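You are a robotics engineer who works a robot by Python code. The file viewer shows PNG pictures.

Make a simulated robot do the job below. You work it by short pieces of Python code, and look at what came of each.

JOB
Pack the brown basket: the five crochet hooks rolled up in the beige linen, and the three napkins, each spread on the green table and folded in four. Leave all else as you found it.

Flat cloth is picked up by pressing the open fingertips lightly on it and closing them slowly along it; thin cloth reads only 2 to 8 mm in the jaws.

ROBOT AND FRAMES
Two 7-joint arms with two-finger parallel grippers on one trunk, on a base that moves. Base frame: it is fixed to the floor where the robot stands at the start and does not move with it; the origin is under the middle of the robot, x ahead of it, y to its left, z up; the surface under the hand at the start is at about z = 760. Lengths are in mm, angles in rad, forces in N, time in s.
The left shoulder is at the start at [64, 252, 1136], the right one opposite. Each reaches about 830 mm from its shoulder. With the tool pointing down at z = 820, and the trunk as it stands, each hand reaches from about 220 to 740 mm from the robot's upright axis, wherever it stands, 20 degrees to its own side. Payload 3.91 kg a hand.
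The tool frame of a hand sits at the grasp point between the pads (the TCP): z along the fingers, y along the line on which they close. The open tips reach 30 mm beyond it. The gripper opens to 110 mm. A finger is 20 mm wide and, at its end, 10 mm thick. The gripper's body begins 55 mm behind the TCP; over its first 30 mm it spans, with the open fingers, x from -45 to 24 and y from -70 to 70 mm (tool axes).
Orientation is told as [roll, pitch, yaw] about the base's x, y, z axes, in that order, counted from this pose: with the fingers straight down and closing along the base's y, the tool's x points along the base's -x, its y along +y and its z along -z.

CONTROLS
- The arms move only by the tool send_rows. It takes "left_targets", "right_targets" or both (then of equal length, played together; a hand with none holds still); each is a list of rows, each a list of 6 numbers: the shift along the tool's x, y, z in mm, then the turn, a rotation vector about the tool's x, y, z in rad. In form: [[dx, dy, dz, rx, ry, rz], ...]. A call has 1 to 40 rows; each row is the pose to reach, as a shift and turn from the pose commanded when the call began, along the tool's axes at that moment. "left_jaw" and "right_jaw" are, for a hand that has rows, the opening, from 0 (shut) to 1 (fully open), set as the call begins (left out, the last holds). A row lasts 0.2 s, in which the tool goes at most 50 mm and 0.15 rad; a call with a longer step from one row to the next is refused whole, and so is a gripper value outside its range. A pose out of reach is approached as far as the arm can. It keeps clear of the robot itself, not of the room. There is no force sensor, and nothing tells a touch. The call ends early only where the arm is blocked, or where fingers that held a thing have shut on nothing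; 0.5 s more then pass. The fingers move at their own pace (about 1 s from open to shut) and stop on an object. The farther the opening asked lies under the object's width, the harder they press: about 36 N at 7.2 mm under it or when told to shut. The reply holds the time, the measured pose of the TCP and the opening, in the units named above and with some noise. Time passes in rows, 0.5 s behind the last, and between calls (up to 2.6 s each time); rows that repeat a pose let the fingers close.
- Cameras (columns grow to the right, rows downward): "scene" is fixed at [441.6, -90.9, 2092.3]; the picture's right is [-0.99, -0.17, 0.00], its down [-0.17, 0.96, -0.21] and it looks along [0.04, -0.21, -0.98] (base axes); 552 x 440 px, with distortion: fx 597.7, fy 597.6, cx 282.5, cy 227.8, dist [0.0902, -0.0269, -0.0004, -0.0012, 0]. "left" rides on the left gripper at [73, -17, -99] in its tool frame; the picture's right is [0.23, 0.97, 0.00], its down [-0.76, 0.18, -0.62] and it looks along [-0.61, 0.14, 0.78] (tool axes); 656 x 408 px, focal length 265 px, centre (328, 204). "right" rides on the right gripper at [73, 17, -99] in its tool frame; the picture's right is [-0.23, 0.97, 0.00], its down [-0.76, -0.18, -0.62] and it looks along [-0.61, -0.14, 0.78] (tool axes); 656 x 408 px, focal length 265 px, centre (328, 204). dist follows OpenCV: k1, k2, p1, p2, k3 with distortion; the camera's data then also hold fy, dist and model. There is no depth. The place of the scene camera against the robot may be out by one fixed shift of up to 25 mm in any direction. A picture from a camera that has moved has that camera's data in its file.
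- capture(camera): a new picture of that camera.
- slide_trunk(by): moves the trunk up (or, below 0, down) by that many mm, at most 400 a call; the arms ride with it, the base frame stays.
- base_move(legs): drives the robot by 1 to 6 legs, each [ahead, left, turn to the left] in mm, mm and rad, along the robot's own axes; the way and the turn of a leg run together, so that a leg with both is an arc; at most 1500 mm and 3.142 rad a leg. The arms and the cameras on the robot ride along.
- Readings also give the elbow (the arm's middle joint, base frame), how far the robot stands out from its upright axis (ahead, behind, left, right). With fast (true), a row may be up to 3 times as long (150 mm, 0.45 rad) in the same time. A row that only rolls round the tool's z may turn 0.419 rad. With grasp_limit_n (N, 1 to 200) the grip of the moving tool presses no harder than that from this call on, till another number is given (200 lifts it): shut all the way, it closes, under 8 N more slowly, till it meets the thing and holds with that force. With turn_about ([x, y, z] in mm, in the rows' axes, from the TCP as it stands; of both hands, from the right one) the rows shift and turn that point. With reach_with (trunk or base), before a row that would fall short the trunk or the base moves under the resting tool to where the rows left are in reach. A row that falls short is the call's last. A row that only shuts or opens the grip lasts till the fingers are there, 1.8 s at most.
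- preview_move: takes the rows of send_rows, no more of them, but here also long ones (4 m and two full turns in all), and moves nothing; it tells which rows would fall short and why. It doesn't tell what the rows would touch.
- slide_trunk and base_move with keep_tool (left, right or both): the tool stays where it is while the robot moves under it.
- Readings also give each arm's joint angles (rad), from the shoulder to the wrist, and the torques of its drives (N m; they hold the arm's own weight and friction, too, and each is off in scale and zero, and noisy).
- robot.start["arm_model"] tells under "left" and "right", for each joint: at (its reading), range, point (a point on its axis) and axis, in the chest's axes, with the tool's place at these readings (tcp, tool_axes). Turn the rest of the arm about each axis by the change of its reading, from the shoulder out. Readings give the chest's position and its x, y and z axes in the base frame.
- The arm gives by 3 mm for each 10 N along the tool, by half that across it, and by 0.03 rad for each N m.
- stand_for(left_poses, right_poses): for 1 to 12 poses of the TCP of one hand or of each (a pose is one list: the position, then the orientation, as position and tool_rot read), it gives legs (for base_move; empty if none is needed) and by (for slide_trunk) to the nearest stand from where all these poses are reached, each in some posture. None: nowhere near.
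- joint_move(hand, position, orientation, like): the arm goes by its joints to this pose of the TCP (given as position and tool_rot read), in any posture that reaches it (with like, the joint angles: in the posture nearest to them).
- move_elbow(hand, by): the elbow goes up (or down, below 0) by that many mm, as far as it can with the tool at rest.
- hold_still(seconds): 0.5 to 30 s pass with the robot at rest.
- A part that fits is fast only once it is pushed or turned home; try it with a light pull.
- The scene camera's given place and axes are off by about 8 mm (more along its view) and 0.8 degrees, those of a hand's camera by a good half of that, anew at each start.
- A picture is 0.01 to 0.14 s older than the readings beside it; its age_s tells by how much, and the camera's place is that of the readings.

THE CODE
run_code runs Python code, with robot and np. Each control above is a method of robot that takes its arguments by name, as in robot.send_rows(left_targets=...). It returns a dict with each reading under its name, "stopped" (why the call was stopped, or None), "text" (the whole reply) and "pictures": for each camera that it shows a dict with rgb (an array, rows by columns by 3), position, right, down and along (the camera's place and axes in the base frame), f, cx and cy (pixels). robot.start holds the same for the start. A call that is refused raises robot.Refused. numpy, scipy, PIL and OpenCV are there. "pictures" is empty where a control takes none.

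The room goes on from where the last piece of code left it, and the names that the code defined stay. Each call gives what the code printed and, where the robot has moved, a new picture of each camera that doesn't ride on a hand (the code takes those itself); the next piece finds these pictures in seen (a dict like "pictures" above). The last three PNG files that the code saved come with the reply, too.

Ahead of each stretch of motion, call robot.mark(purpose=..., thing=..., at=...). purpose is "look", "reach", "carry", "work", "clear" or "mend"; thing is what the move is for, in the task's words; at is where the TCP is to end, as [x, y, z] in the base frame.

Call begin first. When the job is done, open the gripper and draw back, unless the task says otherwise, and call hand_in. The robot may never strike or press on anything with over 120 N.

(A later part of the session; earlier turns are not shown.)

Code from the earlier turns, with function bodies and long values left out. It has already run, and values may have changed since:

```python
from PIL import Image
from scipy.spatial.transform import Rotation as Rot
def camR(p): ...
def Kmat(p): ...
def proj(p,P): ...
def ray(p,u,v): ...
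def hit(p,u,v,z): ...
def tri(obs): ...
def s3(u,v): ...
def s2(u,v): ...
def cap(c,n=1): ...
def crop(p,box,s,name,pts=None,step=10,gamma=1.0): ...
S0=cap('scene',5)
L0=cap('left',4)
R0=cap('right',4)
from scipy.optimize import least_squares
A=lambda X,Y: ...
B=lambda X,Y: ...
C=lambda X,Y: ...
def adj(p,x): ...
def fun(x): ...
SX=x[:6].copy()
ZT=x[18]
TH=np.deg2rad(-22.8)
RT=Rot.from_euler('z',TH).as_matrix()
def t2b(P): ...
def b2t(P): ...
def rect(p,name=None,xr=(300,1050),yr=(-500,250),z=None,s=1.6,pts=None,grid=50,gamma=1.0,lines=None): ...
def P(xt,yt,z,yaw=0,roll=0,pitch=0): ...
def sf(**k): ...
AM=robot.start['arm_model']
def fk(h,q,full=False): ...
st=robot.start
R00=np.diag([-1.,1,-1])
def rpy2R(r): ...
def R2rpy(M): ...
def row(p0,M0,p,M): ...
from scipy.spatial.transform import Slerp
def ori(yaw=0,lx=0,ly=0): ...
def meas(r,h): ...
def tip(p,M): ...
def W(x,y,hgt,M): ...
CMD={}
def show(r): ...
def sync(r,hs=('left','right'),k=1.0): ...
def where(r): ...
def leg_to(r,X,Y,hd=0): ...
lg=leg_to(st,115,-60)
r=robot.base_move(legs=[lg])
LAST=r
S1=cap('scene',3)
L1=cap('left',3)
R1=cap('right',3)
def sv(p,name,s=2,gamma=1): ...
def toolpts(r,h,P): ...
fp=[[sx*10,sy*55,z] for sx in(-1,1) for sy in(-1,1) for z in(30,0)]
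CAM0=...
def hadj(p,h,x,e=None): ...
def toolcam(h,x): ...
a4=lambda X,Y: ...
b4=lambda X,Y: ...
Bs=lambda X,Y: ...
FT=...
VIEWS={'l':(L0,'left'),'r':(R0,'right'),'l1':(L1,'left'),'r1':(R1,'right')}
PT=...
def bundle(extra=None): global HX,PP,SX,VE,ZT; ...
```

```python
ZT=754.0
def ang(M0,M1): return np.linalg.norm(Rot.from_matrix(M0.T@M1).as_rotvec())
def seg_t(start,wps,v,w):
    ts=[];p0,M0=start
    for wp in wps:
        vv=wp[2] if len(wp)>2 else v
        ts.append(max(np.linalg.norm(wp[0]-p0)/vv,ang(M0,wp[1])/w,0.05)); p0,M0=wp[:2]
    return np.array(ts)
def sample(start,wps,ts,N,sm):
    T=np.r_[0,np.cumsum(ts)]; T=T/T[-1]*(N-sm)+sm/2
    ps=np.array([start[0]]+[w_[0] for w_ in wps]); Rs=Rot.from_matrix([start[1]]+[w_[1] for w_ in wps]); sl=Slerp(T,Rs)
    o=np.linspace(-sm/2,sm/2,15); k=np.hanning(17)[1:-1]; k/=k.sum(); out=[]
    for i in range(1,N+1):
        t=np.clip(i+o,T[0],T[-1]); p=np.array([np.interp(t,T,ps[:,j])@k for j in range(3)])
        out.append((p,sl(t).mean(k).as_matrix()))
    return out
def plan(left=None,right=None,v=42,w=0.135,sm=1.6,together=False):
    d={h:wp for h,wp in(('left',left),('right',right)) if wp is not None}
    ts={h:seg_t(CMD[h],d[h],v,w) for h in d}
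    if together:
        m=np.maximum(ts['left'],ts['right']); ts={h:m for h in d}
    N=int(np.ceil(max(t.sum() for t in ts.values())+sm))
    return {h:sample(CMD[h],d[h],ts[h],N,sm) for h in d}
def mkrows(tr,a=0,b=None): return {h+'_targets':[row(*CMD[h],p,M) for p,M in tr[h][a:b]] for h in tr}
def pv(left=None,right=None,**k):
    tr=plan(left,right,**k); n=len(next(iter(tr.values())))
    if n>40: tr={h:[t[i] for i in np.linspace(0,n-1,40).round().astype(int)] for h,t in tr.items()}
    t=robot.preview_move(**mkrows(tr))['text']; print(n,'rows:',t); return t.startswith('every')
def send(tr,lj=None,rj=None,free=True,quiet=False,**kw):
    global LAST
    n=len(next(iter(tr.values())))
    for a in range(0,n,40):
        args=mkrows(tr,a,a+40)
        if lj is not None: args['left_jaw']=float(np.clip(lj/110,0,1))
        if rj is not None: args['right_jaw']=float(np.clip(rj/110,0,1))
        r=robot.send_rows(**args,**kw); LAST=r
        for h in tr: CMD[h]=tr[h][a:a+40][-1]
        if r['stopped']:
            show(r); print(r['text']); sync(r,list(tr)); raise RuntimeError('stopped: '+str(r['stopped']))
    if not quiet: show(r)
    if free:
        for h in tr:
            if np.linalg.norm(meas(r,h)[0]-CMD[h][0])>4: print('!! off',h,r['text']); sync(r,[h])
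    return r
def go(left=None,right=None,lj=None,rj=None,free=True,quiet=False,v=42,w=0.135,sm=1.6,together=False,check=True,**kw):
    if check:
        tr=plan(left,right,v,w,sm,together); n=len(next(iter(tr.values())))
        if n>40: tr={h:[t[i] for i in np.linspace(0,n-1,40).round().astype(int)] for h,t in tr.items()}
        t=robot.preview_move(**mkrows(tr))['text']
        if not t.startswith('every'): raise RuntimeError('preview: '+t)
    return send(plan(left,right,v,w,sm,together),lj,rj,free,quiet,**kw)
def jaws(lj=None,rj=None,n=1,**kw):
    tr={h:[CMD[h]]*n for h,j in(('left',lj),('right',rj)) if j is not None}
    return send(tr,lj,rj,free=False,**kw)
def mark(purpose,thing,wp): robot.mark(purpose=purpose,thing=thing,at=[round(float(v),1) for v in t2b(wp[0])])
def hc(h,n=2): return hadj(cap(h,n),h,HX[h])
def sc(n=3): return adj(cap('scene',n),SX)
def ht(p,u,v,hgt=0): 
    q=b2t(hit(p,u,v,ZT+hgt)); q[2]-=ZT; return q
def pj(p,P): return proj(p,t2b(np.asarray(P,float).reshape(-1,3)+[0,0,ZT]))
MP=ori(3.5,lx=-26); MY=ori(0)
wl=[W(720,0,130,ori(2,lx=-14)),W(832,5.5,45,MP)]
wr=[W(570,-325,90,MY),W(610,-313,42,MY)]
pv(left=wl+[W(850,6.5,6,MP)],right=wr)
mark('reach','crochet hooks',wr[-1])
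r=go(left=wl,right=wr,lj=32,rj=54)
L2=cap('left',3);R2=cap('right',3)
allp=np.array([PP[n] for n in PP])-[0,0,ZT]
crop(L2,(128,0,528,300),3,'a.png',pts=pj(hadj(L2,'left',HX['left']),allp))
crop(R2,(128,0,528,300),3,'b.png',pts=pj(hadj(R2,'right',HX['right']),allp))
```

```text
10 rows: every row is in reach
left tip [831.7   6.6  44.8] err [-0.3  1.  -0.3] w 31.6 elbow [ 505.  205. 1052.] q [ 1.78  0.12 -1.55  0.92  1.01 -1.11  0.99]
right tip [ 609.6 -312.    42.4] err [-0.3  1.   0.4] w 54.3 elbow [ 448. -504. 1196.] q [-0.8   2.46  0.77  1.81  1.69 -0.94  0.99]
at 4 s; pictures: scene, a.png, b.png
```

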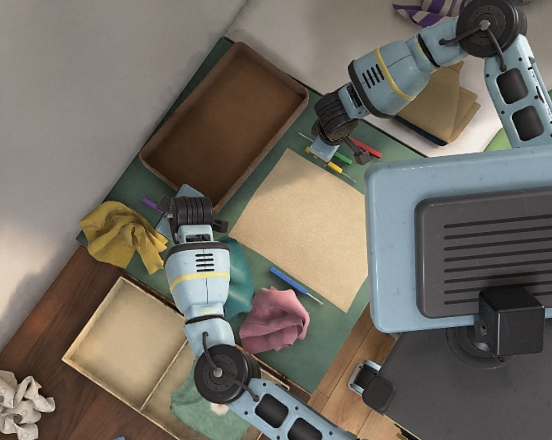

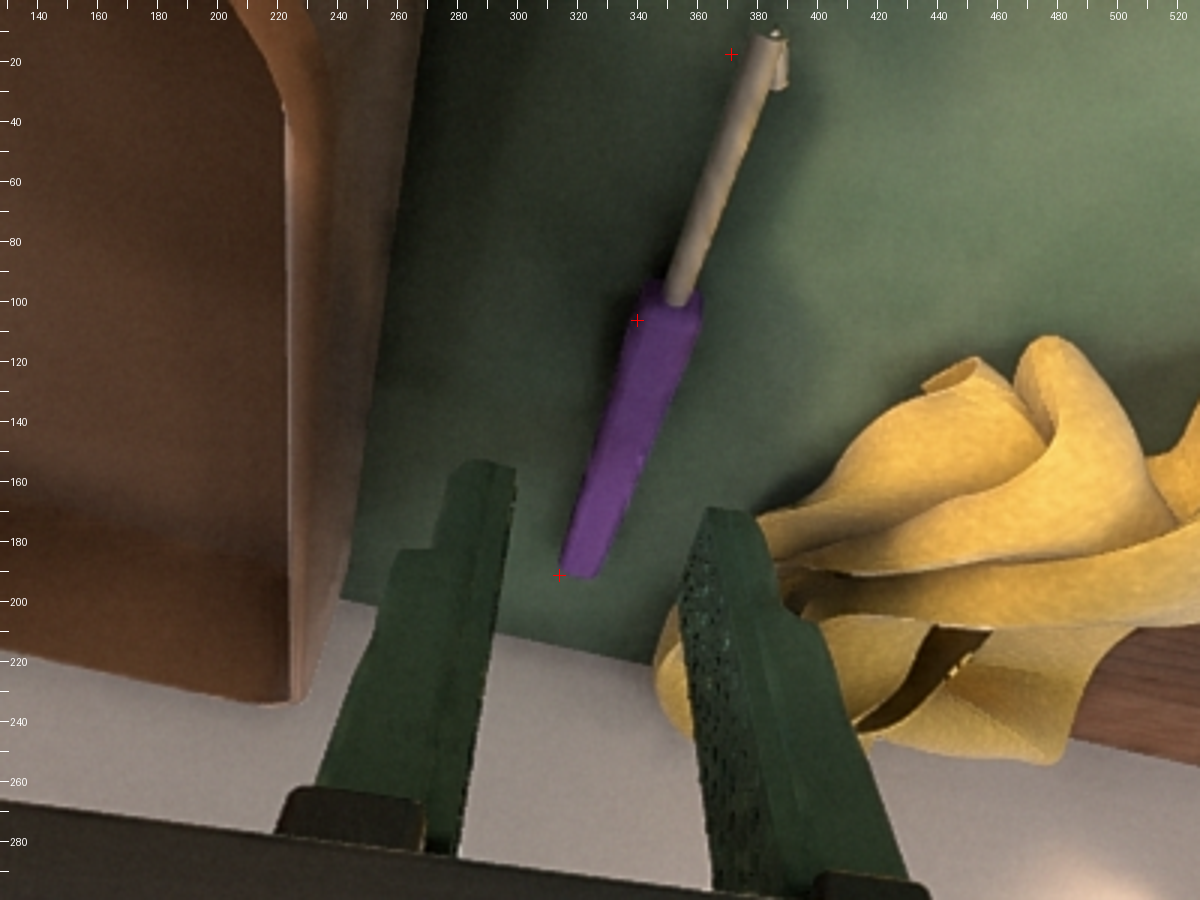

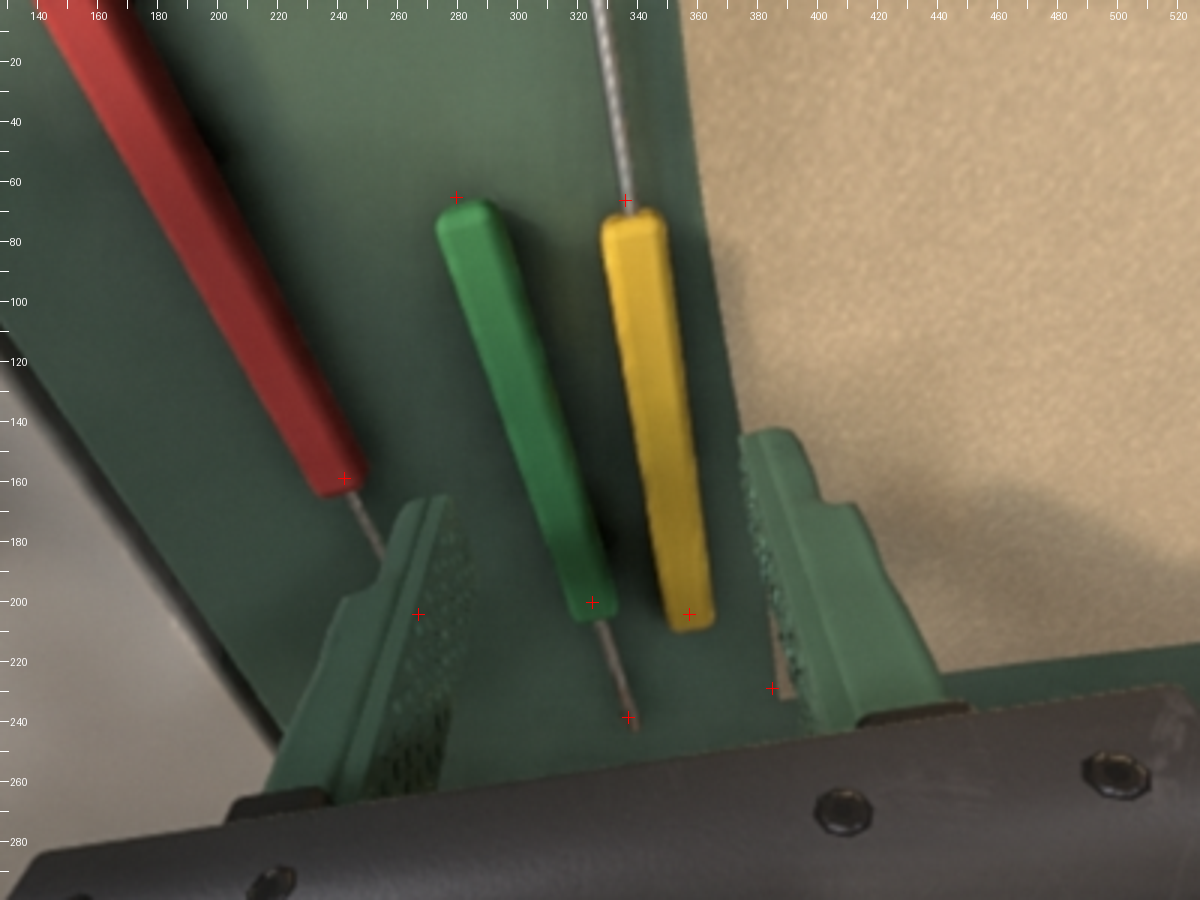

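```python
c3=lambda X,Y:(128+X/3-.5,Y/3-.5)
VIEWS['l2']=(L2,'left');VIEWS['r2']=(R2,'right')
for n,uv in dict(ptip=(772,36),pmet=(672,314),pend=(579,575)).items(): PT[n][0]['l2']=c3(*uv)
for n,uv in dict(gend=(465,214),ymet=(635,222),gmet=(593,618),yend=(692,628),gtip=(636,727),rmet=(341,490),lin1=(781,699)).items(): PT[n][0]['r2']=c3(*uv)
zt=bundle()
for n in PP: print(n,PP[n])
Lh=hadj(L2,'left',HX['left']);Rh=hadj(R2,'right',HX['right'])
for uv in[(672,314),(579,575),(641,316),(701,318)]: print('L',ht(Lh,*c3(*uv),10))
for uv in[(465,214),(593,618),(635,222),(692,628),(603,228),(666,222),(341,490)]: print('R',ht(Rh,*c3(*uv),10))
print(tri([(Lh,*c3(270,703)),(hadj(L1,'left',HX['left']),*a4(660,470))]))
```

```text
cost 26.700108482715635 96 max 2.236410118611188 zt 754.5211397626749 1.8815555258437162 [ 9.58 30.  ]
S [13.13 30.47 15.61] [ 0.31 -0.35  0.7 ]
L [ 1.08  1.34 11.18] [0.26 0.09 0.61]
R [ 3.2   0.07 -3.24] [ 0.05  0.52 -0.7 ]
l [-0.59 -0.54  1.63] [-0.05 -0.03  0.03]
r [-0.19  0.93 -0.86] [0.1  0.15 0.17]
l1 [ 0.08 -0.3   0.87] [-0.2   0.01 -0.11]
r1 [ 1.03  0.96 -0.63] [0.03 0.07 0.2 ]
l2 [ 0.92 -2.73  0.52] [-0.1  -0.03 -0.13]
r2 [-1.48  1.15 -1.72] [0.09 0.1  0.05]
lin3 [379.54 -25.91 755.57]
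lin4 [ 382.07 -279.32  755.56]
lin1 [ 703.89 -278.76  755.88]
lin2 [702.09 -25.21 755.7 ]
btip [434.22 -13.43 760.71]
bend [577.45 -14.54 762.18]
ytip [ 522.11 -294.42  760.2 ]
ymet [ 565.3  -296.1   762.29]
yend [ 665.05 -299.67  763.3 ]
rend [ 508.01 -378.59  762.19]
rmet [ 607.04 -373.21  763.45]
rtip [ 652.   -370.68  760.52]
gend [ 557.17 -327.12  762.96]
gmet [ 655.57 -324.08  763.63]
gtip [ 701.95 -322.48  760.41]
ptip [771.22   5.   760.24]
pmet [815.94   6.91 763.04]
pend [913.96  12.86 764.05]
box1 [637.05 182.91 793.91]
box2 [632.53 385.44 794.38]
ynap [797.52 145.46 757.82]
L [812.38   9.3   10.  ]
L [910.86  15.52  10.  ]
L [814.76   4.39  10.  ]
L [811.38  14.28  10.  ]
R [ 559.47 -327.75   10.  ]
R [ 659.5  -325.72   10.  ]
R [ 567.76 -296.59   10.  ]
R [ 668.45 -300.68   10.  ]
R [ 567.47 -302.76   10.  ]
R [ 569.03 -290.84   10.  ]
R [ 609.54 -375.07   10.  ]
(array([ 643.65, -311.48,  861.27]), [np.float64(24.96132949696855), np.float64(24.96132949696871)])
at 4 s; pictures: none, as the robot has not moved
```

```python
ZT=754.5
wl=[W(850,10.8,22,MP),(*W(853,11,7,MP),18)]
wr=[(*W(613,-313.3,2.5,MY),22)]
mark('reach','crochet hooks',wr[-1])
r=go(left=wl,right=wr)
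print(r['left_joint torques'],r['right_joint torques'])
r=jaws(0,0,grasp_limit_n=12)
sv(cap('left'),'a.png',1.5);sv(cap('right'),'b.png',1.5)
```

```text
left tip [851.5  11.3   7.1] err [-1.5  0.3  0. ] w 31.6 elbow [ 500.  166. 1035.] q [ 1.72  0.   -1.53  0.63  1.03 -0.99  0.83]
right tip [ 613.1 -312.5    8.1] err [0.  0.5 5.6] w 54.0 elbow [ 457. -497. 1176.] q [-0.88  2.48  0.75  1.75  1.66 -0.87  0.98]
!! off right time_s: 5.8
left_position: [777.2, -314.4, 788.5]
left_tool_rot: [-0.032, -0.454, -0.326]
left_gripper_width: 31.6
left_joint angles: [1.724, 0.003, -1.529, 0.627, 1.031, -0.991, 0.834]
left_joint torques: [20.87, -1.84, 2.51, 1.9, -0.02, 0.38, -0.12]
left_elbow: [525.0, -41.0, 1035.0]
right_position: [443.9, -525.9, 792.6]
right_tool_rot: [0.01, -0.002, -0.398]
right_gripper_width: 54.0
right_joint angles: [-0.878, 2.482, 0.754, 1.749, 1.66, -0.869, 0.983]
right_joint torques: [16.03, 1.09, 1.99, -0.57, -0.16, 0.11, 0.01]
right_elbow: [229.0, -635.0, 1175.9]
left joints allow a turn about the tool's z of: [3.84, -2.269]
right joints allow a turn about the tool's z of: [1.92, -4.014]
trunk travel left (down, up): [-400.0, 115.0]
robot x, y, heading: [89.2, -97.1, -0.398]
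stands out: [740.0, 290.0, 310.0, 520.0]
chest position: [129.0, -116.8, 1145.6]
chest axes: [[0.8236, -0.3446, -0.4505], [0.386, 0.9225, -0.0001], [0.4156, -0.1738, 0.8928]]
[20.87, -1.84, 2.51, 1.9, -0.02, 0.38, -0.12] [16.03, 1.09, 1.99, -0.57, -0.16, 0.11, 0.01]
left tip [852.   11.5   7.4] err [-1.   0.4  0.4] w 11.2 elbow [ 499.  164. 1035.] q [ 1.73 -0.   -1.53  0.62  1.03 -1.    0.83]
right tip [ 614.1 -310.4    8.1] err [0.9 2.  0. ] w 23.4 elbow [ 458. -496. 1176.] q [-0.88  2.48  0.76  1.75  1.66 -0.86  0.98]
at 13 s; pictures: scene, a.png, b.png
```

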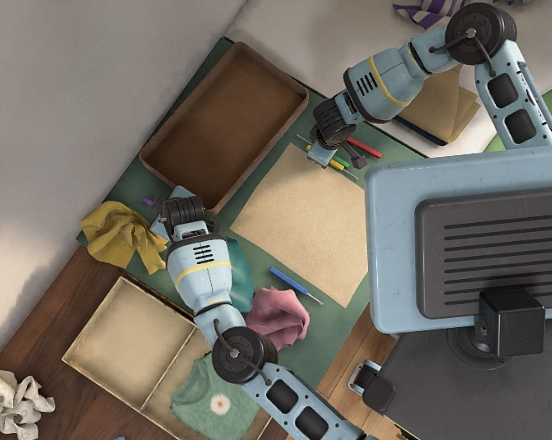

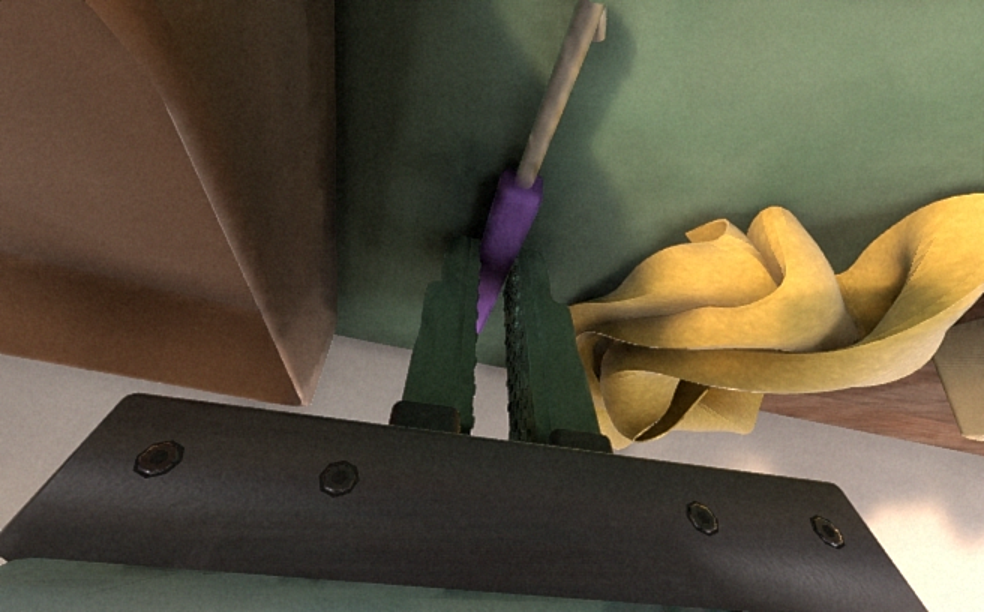

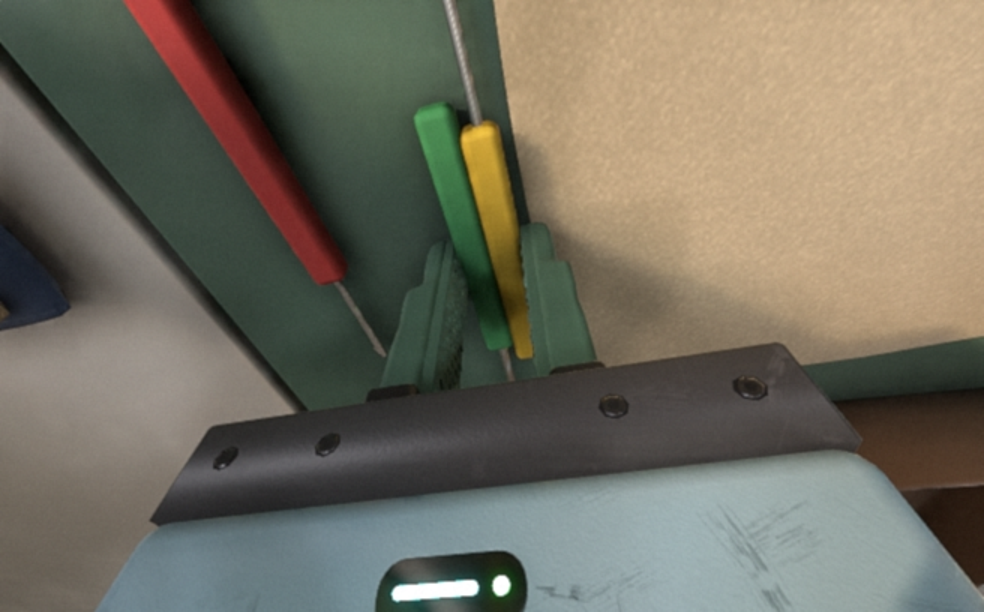

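```python
CMD['right']=W(613,-313.3,2.5,MY)
def send(tr,lj=None,rj=None,free=True,quiet=False,**kw):
    global LAST
    n=len(next(iter(tr.values())))
    for a in range(0,n,40):
        args=mkrows(tr,a,a+40)
        if lj is not None: args['left_jaw']=float(np.clip(lj/110,0,1))
        if rj is not None: args['right_jaw']=float(np.clip(rj/110,0,1))
        r=robot.send_rows(**args,**kw); LAST=r
        for h in tr: CMD[h]=tr[h][a:a+40][-1]
        if r['stopped']:
            show(r); print(r['text']); sync(r,list(tr)); raise RuntimeError('stopped: '+str(r['stopped']))
    if not quiet: show(r)
    return r
Rh=hc('right',3); Lh=hc('left',3)
f15=lambda X,Y:((X+.5)/1.5-.5,(Y+.5)/1.5-.5)
for hg in(8,10,12,14,16,18):
    a,b=ht(Rh,*f15(481,130),hg),ht(Rh,*f15(524,356),hg); c,d=ht(Rh,*f15(435,112),hg),ht(Rh,*f15(499,347),hg)
    print(hg,np.linalg.norm(a-b),np.linalg.norm(c-d),a,b,c,d)
Sx=sc(); rect(Sx,'a.png',xr=(330,780),yr=(-450,50),s=2.4,gamma=.8); sv(Lh,'b.png',2,.6)
```

```text
8 101.9529080613079 101.62891679425529 [ 568.97 -304.35    8.  ] [ 670.86 -307.84    8.  ] [ 560.87 -316.87    8.  ] [ 662.49 -318.1     8.  ]
10 100.41313504272254 100.09403694665215 [ 568.48 -304.21   10.  ] [ 668.83 -307.65   10.  ] [ 560.5  -316.54   10.  ] [ 660.59 -317.76   10.  ]
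12 98.87336202413718 98.5591570990489 [ 567.99 -304.08   12.  ] [ 666.81 -307.46   12.  ] [ 560.13 -316.21   12.  ] [ 658.68 -317.41   12.  ]
14 97.33358900555206 97.02427725144578 [ 567.5  -303.94   14.  ] [ 664.78 -307.27   14.  ] [ 559.77 -315.89   14.  ] [ 656.78 -317.06   14.  ]
16 95.7938159869667 95.48939740384253 [ 567.01 -303.8    16.  ] [ 662.75 -307.08   16.  ] [ 559.4  -315.56   16.  ] [ 654.88 -316.72   16.  ]
18 94.25404296838147 93.9545175562393 [ 566.52 -303.66   18.  ] [ 660.72 -306.88   18.  ] [ 559.03 -315.23   18.  ] [ 652.98 -316.37   18.  ]
at 21 s; pictures: a.png, b.png
```

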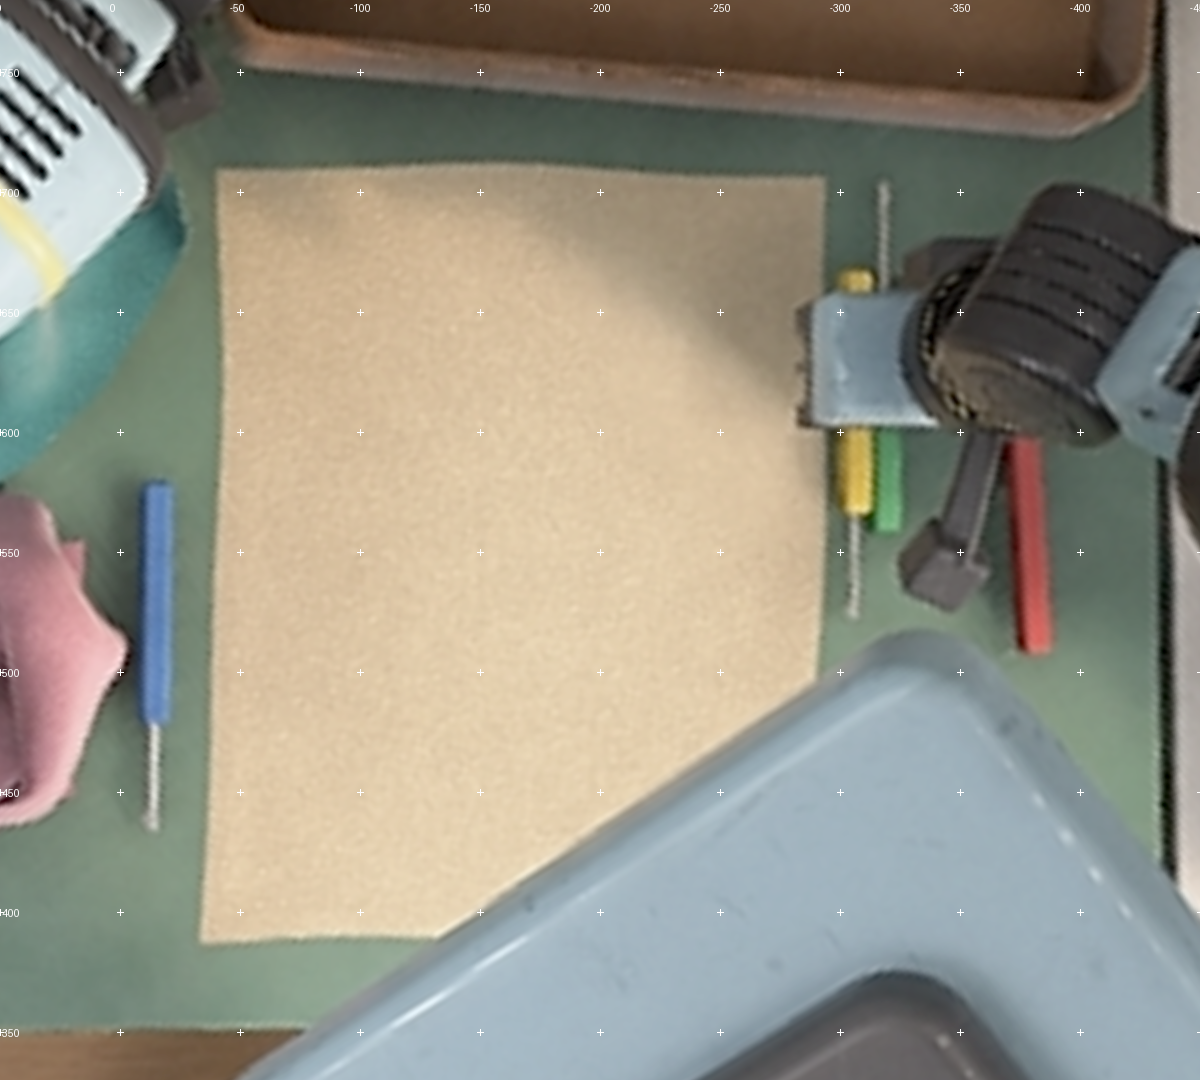

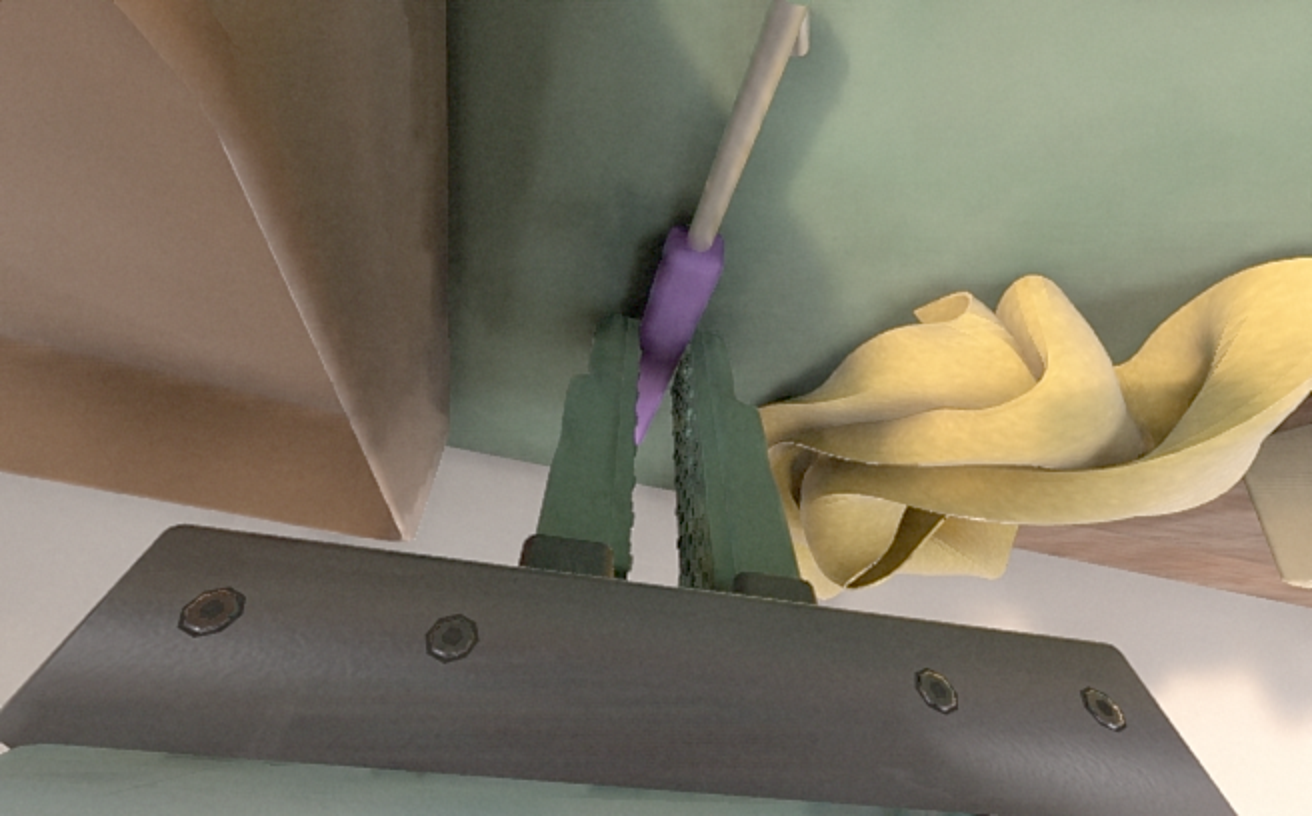

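```python
MRy=ori(89)
wr=[(*W(613,-312,32,MY),25),W(540,-235,48,ori(45)),W(468,-162,40,MRy),(*W(468,-162,18,MRy),20)]
MPl=Rot.from_euler('z',-94.7,degrees=True).as_matrix()@MP
MPm=Rot.from_euler('z',-60,degrees=True).as_matrix()@MP
wl=[(*W(848,11,45,MP),25),W(800,8,110,MP),W(640,-10,120,MPm)]
mark('carry','crochet hooks',wr[-1])
r=go(left=wl,right=wr)
Rh=hc('right');Lh=hc('left');sv(Rh,'a.png',2);sv(Lh,'b.png',1.5)
```

```text
Traceback (most recent call last):
  File "code17", line 8, in <module>
    r=go(left=wl,right=wr)
  File "code13", line 51, in go
    if not t.startswith('every'): raise RuntimeError('preview: '+t)
                                  ^^^^^^^^^^^^^^^^^^^^^^^^^^^^^^^^^
RuntimeError: preview: right hand would fall short: row 14, 15, 16 (row 14: joint 1, 2 at its end (1 is at the shoulder); short by 14.0 mm and 0.087 rad; another posture of the arm reaches the last pose; with reach_with the robot looks for a place from which the rows are in reach)
at 22 s; pictures: scene
```

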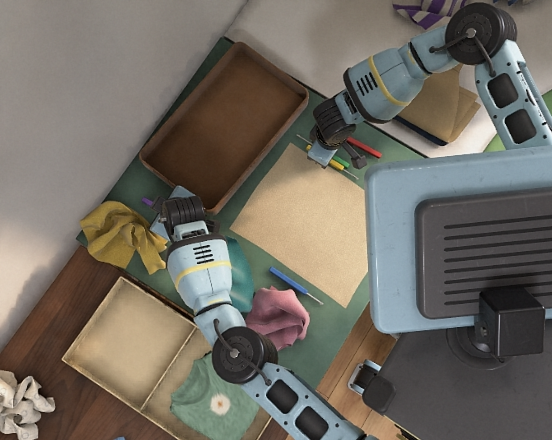

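```python
def chest(r=None):
    r=r or LAST; C=np.array(r['chest axes']).T; return np.array(r['chest position']),Rot.from_matrix(C).as_matrix()
def fkt(h,q,r=None):
    Cp,Cx=chest(r); T,M,pp=fk(h,q,True)
    return b2t(Cx@T+Cp),RT.T@Cx@M,b2t(np.array(pp)@Cx.T+Cp)
def ik(h,wp,q0,wq=0.3,r=None,mg=0.05):
    rg=np.array(AM[h]['range']); q0=np.array(q0,float)
    def f(q):
        p,M,_=fkt(h,q,r); return np.r_[p-wp[0],200*Rot.from_matrix(M@wp[1].T).as_rotvec(),wq*(q-q0)]
    s=least_squares(f,np.clip(q0,rg[:,0]+mg+1e-3,rg[:,1]-mg-1e-3),bounds=(rg[:,0]+mg,rg[:,1]-mg))
    return s.x,np.linalg.norm(s.fun[:6])
qn=np.array(LAST['right_joint angles'])
q0,e=ik('right',W(613,-312,90,MY),qn); print(q0,e)
for seed in([1.9,0.5,-1.6,1.9,1.4,-1.4,2.0],[1.5,0.8,-1.4,2.0,1.4,-1.4,0],[2.0,0.8,-2.0,2.0,1.4,-1.4,-0.5]):
    q1,e=ik('right',W(468,-162,80,MRy),seed); print('q1',q1,e,fkt('right',q1)[2][3])
    for t in np.linspace(0,1,9):
        p,M,pp=fkt('right',q0+t*(q1-q0)); print('  ',(tip(p,M)-[0,0,ZT]).round(0),M[:,2],pp[3].round(0))
print(ik('right',W(468,-162,13,MRy),qn,mg=0.0))
```

```text
[-0.7   2.43  0.8   1.84  1.76 -1.02  0.95] 0.00011346030895349674
q1 [ 2.01  0.57 -1.83  2.25  1.38 -1.38  0.15] 0.0012174404934698379 [ 478.38 -463.55 1119.67]
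   [ 613. -312.   90.] [ 0.  0. -1.] [ 436. -511. 1221.]
   [ 597. -463.  131.] [ 0.05 -0.12 -0.99] [ 353. -571. 1255.]
   [ 542. -543.  131.] [ 0.04 -0.1  -0.99] [ 271. -615. 1238.]
   [ 498. -539.   92.] [ 0.02  0.05 -1.  ] [ 219. -639. 1179.]
   [ 486. -465.   50.] [ 0.    0.23 -0.97] [ 216. -640. 1103.]
   [ 493. -353.   36.] [-0.05  0.37 -0.93] [ 261. -620. 1042.]
   [ 491. -244.   50.] [-0.12  0.39 -0.91] [ 338. -581. 1019.]
   [ 475. -174.   70.] [-0.13  0.26 -0.96] [ 420. -527. 1047.]
   [ 468. -162.   80.] [-0. -0. -1.] [ 478. -464. 1120.]
q1 [ 1.68  0.59 -1.49  2.25  1.26 -1.66  0.08] 0.00026910742092468637 [ 457.51 -469.95 1035.69]
   [ 613. -312.   90.] [ 0.  0. -1.] [ 436. -511. 1221.]
   [ 594. -458.  127.] [ 0.03 -0.14 -0.99] [ 359. -570. 1250.]
   [ 538. -542.  128.] [-0.01 -0.14 -0.99] [ 281. -613. 1234.]
   [ 486. -551.   94.] [-0.06 -0.04 -1.  ] [ 227. -637. 1181.]
   [ 463. -497.   50.] [-0.09  0.11 -0.99] [ 212. -641. 1107.]
   [ 465. -402.   26.] [-0.13  0.23 -0.96] [ 241. -623. 1038.]
   [ 473. -298.   31.] [-0.16  0.26 -0.95] [ 305. -586.  995.]
   [ 473. -212.   54.] [-0.14  0.17 -0.97] [ 385. -534.  994.]
   [ 468. -162.   80.] [-0.  0. -1.] [ 458. -470. 1036.]
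q1 [ 2.    0.57 -1.82  2.25  1.38 -1.38  0.15] 0.0005338016010356688 [ 478.21 -463.76 1118.71]
   [ 613. -312.   90.] [ 0.  0. -1.] [ 436. -511. 1221.]
   [ 597. -463.  131.] [ 0.05 -0.12 -0.99] [ 353. -571. 1255.]
   [ 542. -543.  131.] [ 0.04 -0.1  -0.99] [ 271. -615. 1238.]
   [ 498. -540.   92.] [ 0.02  0.05 -1.  ] [ 220. -639. 1179.]
   [ 486. -466.   50.] [ 0.    0.23 -0.97] [ 216. -640. 1103.]
   [ 492. -354.   36.] [-0.05  0.37 -0.93] [ 261. -620. 1042.]
   [ 491. -245.   50.] [-0.12  0.39 -0.92] [ 337. -581. 1019.]
   [ 475. -174.   69.] [-0.13  0.25 -0.96] [ 419. -527. 1046.]
   [ 468. -162.   80.] [-0.  0. -1.] [ 478. -464. 1119.]
(array([-1.15,  2.57,  1.11,  2.2 ,  1.23, -1.16,  0.14]), np.float64(15.214172380498168))
at 22 s; pictures: none, as the robot has not moved
```

```python
wr=[(*W(613,-312,32,MY),25),W(605,-315,125,MY)]
wl=[(*W(848,11,45,MP),25),W(800,8,110,MP),W(660,0,125,MPm)]
mark('carry','crochet hooks',W(468,-162,13,MRy))
r=go(left=wl,right=wr)
Rh=hc('right',3);Lh=hc('left');crop(Rh,(228,40,428,280),5,'a.png');sv(Lh,'b.png',1.5)
```

```text
left tip [659.9   0.6 125.1] err [-0.2  0.6  0. ] w 11.2 elbow [ 470.  359. 1088.] q [ 1.87  0.6  -1.52  1.8   1.35 -1.1   0.23]
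right tip [ 604.6 -314.4  125.2] err [-0.5  0.5  0.2] w 23.2 elbow [ 421. -521. 1240.] q [-0.61  2.39  0.8   1.9   1.81 -1.07  0.95]
at 31 s; pictures: scene, a.png, b.png
```

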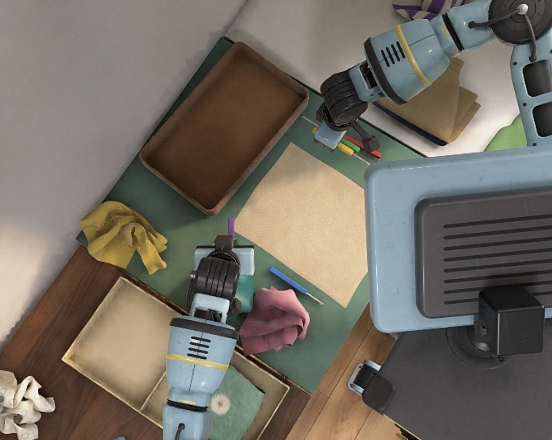

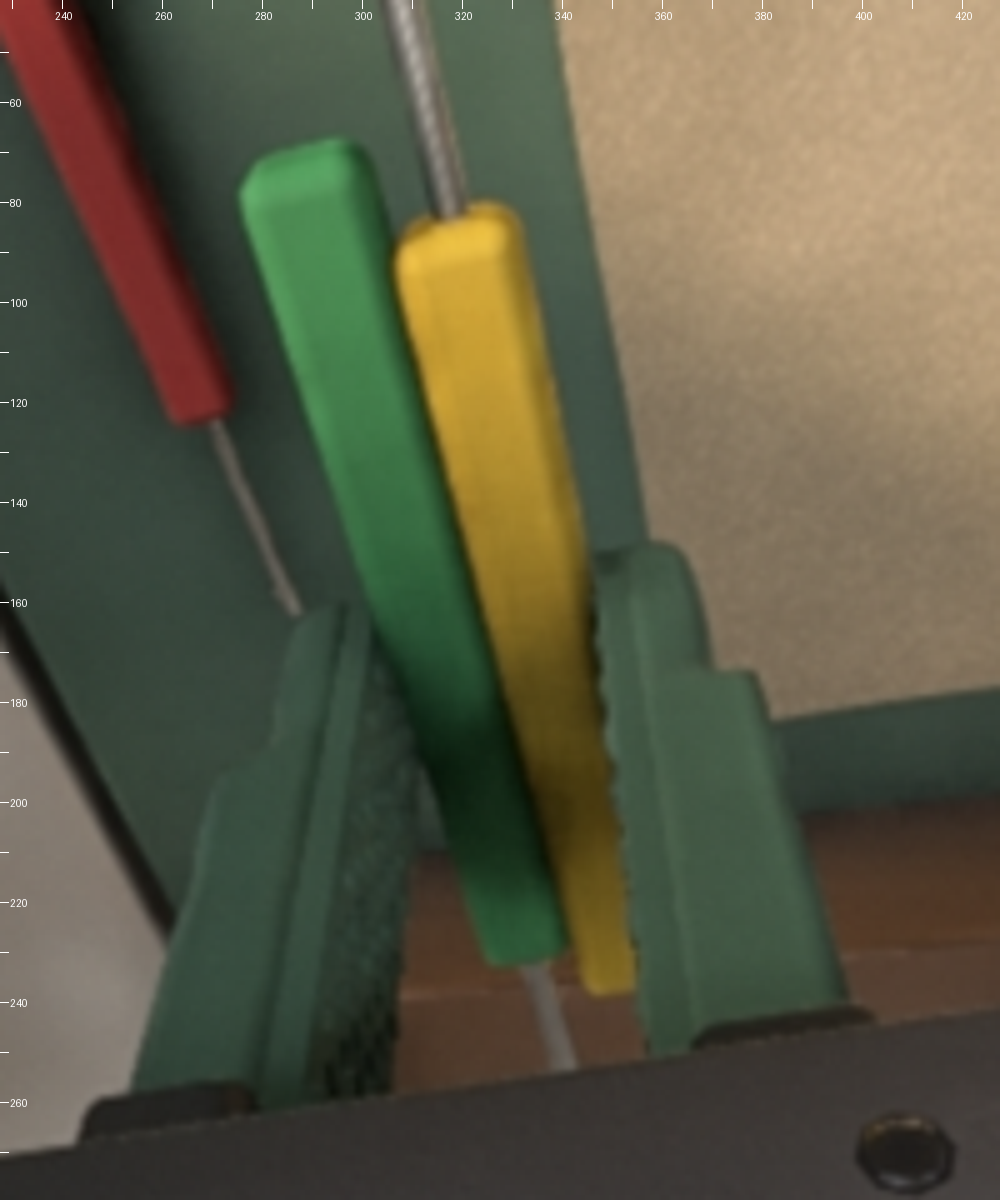

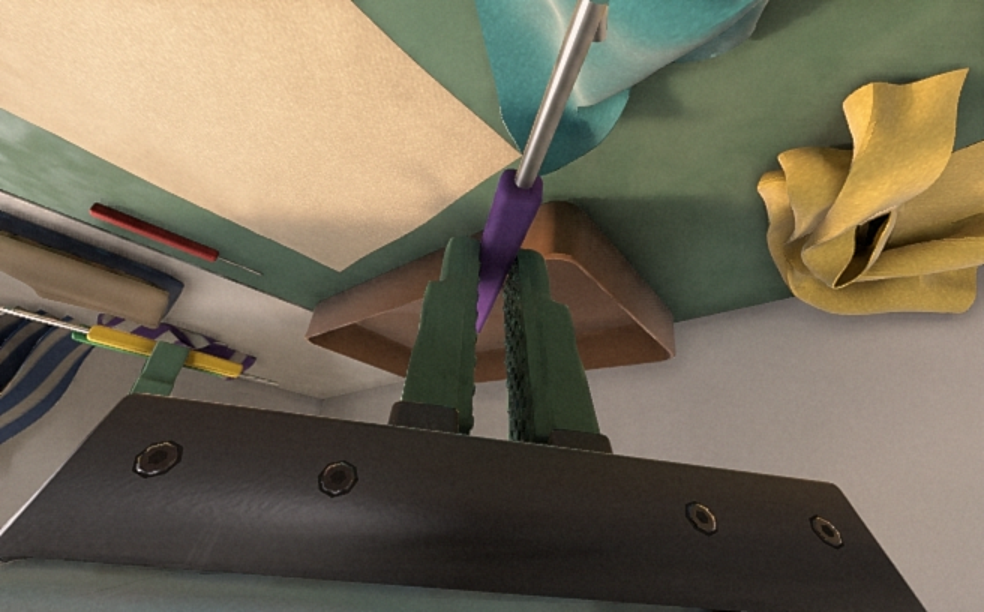

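```python
Lh=hc('left',4); crop(Lh,(0,180,200,300),7,'b.png')
pR,MR_=meas(LAST,'right'); print(pj(Lh,[tip(pR,MR_)-[0,0,ZT]+[dx,11.6+10,0] for dx in(-10,10)]))
def jm(h,wp,like):
    global LAST
    r=robot.joint_move(hand=h,position=[float(v) for v in t2b(wp[0])],orientation=[float(v) for v in R2rpy(RT@wp[1])],like=[float(v) for v in like])
    LAST=r; CMD[h]=wp[:2]; show(r); return r
tg=W(468,-162,115,MRy)
q1,e=ik('right',tg,[1.95,0.57,-1.75,2.25,1.38,-1.4,0.15]); print(q1,e)
r=jm('right',tg,q1)
Rh=hc('right',2); sv(Rh,'a.png',2); rect(Rh,'c.png',xr=(330,650),yr=(-350,0),s=2.5)
```

```text
[[105.69 230.36]
 [126.17 236.02]]
[ 2.02  0.59 -1.72  2.28  1.46 -1.46  0.15] 5.8857557772974735e-05
left tip [659.6  -0.1 124.9] err [-0.4 -0.  -0.2] w 11.2 elbow [ 469.  358. 1086.] q [ 1.86  0.6  -1.52  1.79  1.35 -1.11  0.22]
right tip [ 467.9 -161.8  114.8] err [-0.1  0.1 -0.2] w 23.2 elbow [ 476. -469. 1120.] q [ 2.    0.59 -1.7   2.27  1.45 -1.48  0.14]
at 46 s; pictures: scene, b.png, a.png, c.png
```

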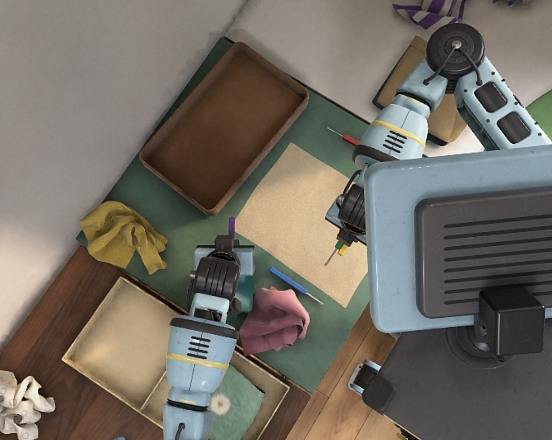

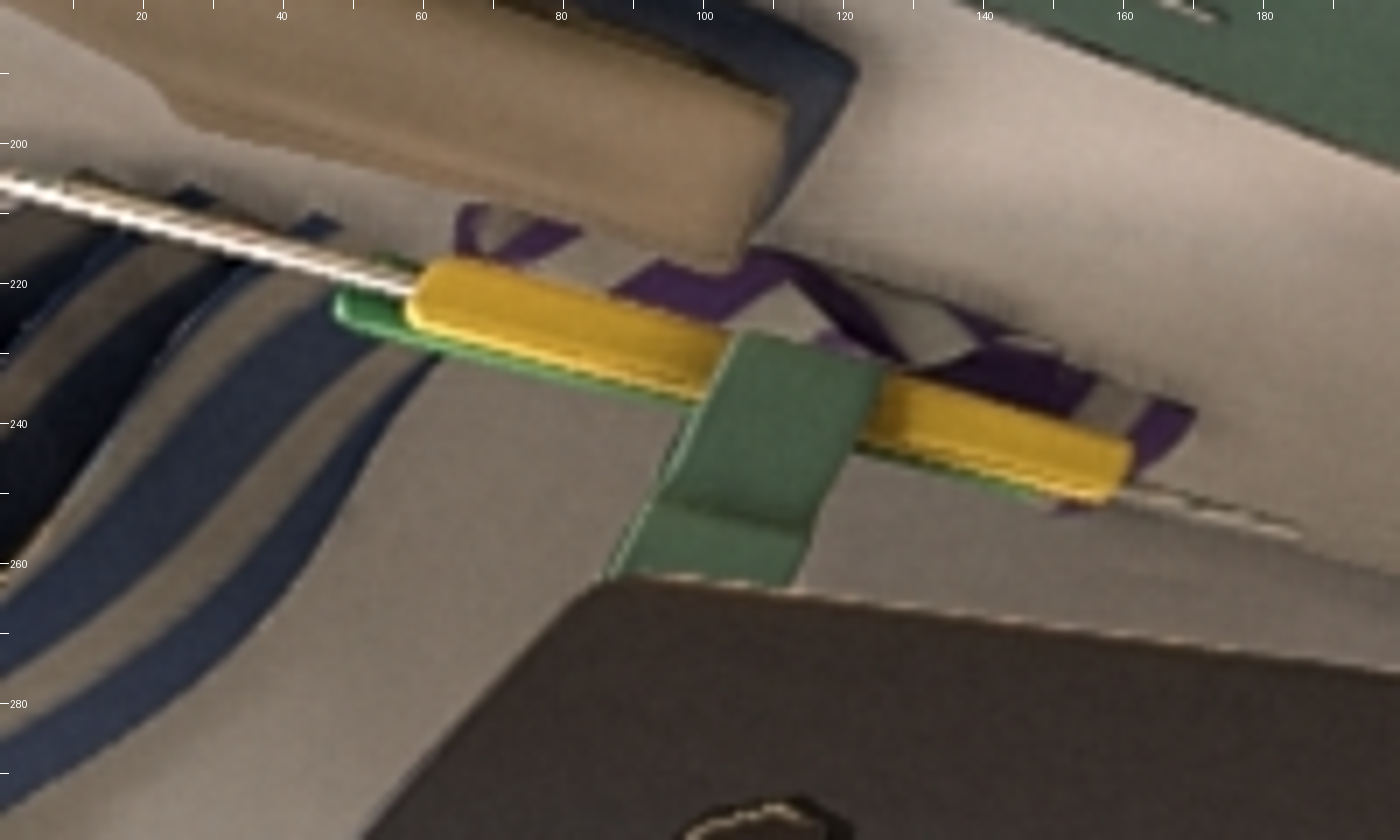

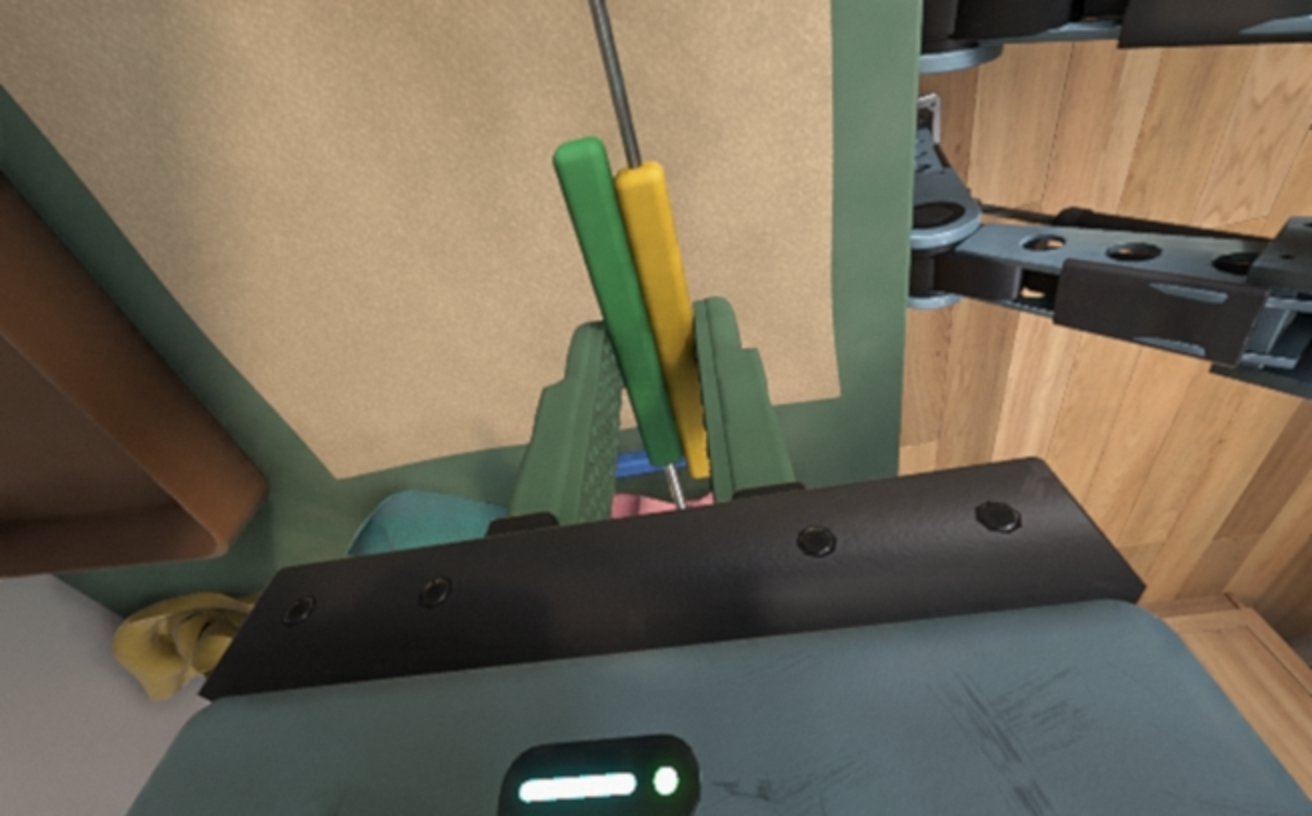

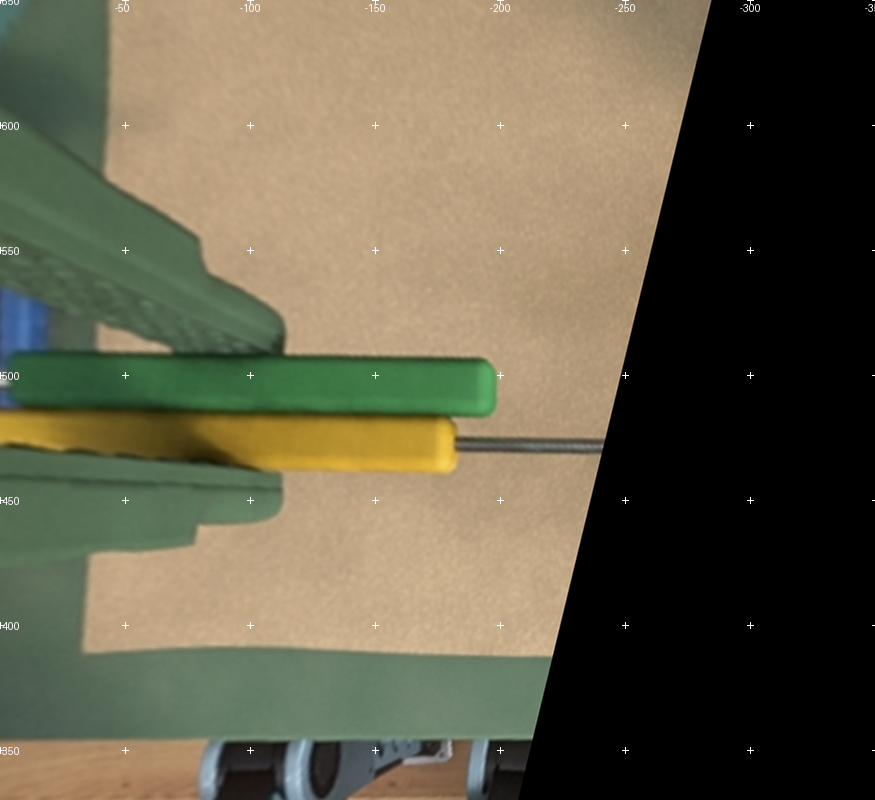

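```python
wr=[W(469,-162,26,MRy),(*W(469,-162,7.5,MRy),14)]
r=go(right=wr); print(r['right_joint torques'])
Rh=hc('right',2); sv(Rh,'a.png',2)
```

```text
left tip [659.7  -0.  125.2] err [-0.3 -0.   0.1] w 11.2 elbow [ 469.  358. 1086.] q [ 1.86  0.6  -1.52  1.79  1.35 -1.11  0.22]
right tip [ 469.1 -162.3    7.1] err [ 0.2 -0.4 -0.4] w 23.2 elbow [ 470. -462. 1060.] q [ 1.81  0.56 -1.85  2.15  1.18 -1.35  0.12]
[18.11, -0.35, 3.95, 3.23, -0.03, -0.16, 0.02]
at 52 s; pictures: scene, a.png
```

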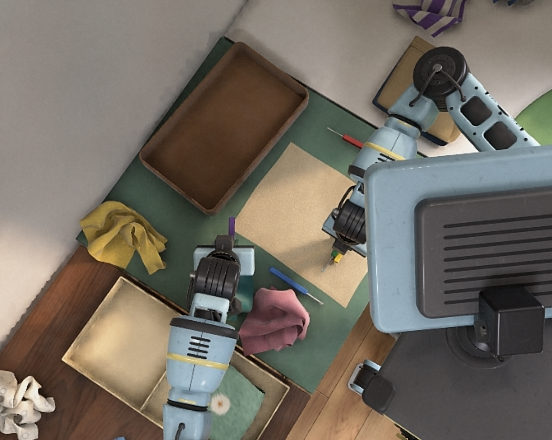

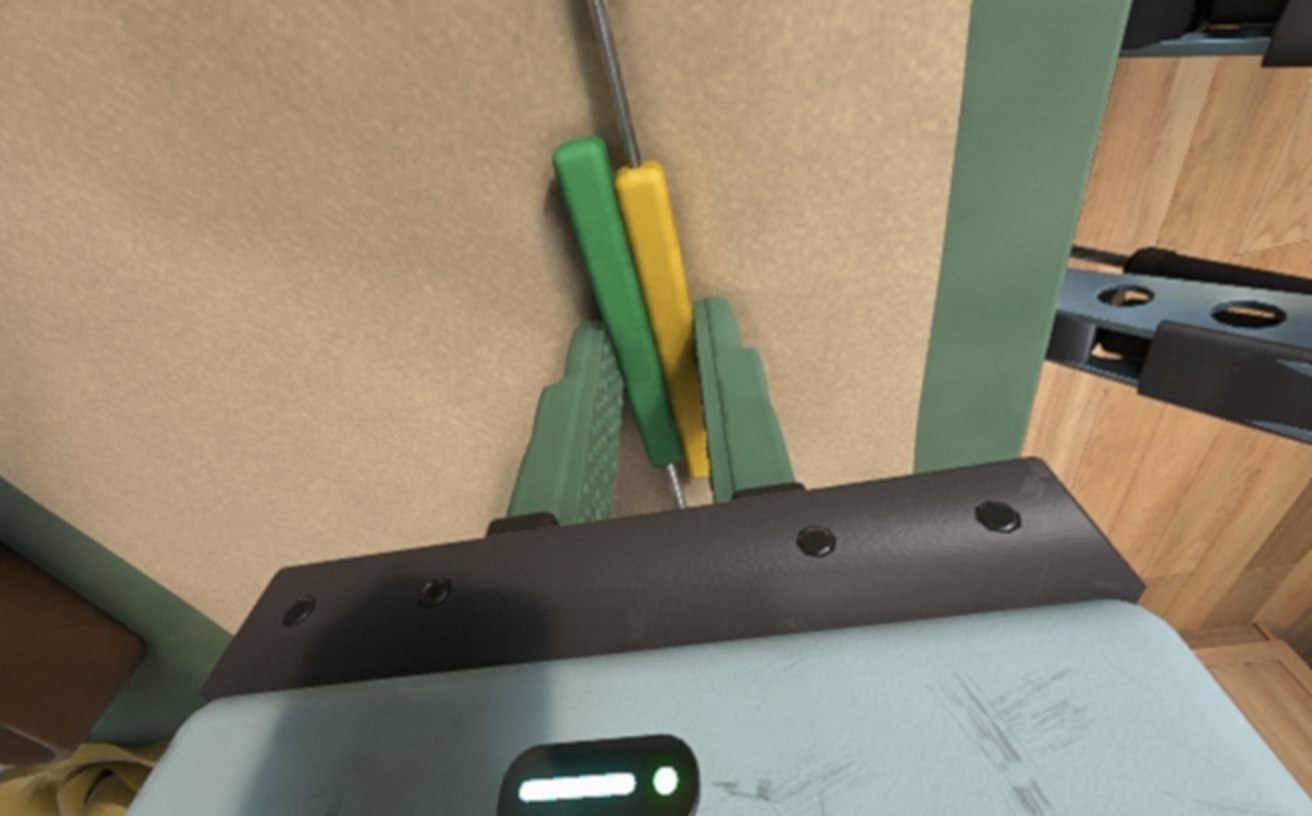

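```python
mark('clear','crochet hooks',W(469,-162,40,MRy))
jaws(rj=32,quiet=True)
MRr=ori(3)
wr=[(*W(469,-162,38,MRy),25),W(520,-280,65,ori(45)),W(557,-376,42,MRr)]
mark('reach','red crochet hook',wr[-1])
r=go(right=wr)
Rh=hc('right',2); sv(Rh,'a.png',2); rect(Rh,'b.png',xr=(470,680),yr=(-460,-280),z=ZT+13,s=4,grid=20)
Lh=hc('left',2); sv(Lh,'c.png',1.5)
```

```text
left tip [659.7  -0.  125. ] err [-0.3 -0.  -0.1] w 11.2 elbow [ 469.  358. 1086.] q [ 1.86  0.6  -1.52  1.79  1.35 -1.11  0.22]
right tip [ 557.  -376.3   41.9] err [ 0.1 -0.4 -0.1] w 32.3 elbow [ 355. -594. 1100.] q [ 1.85  1.11 -1.72  1.99  1.36 -1.31  0.87]
at 56 s; pictures: scene, a.png, b.png, c.png
```

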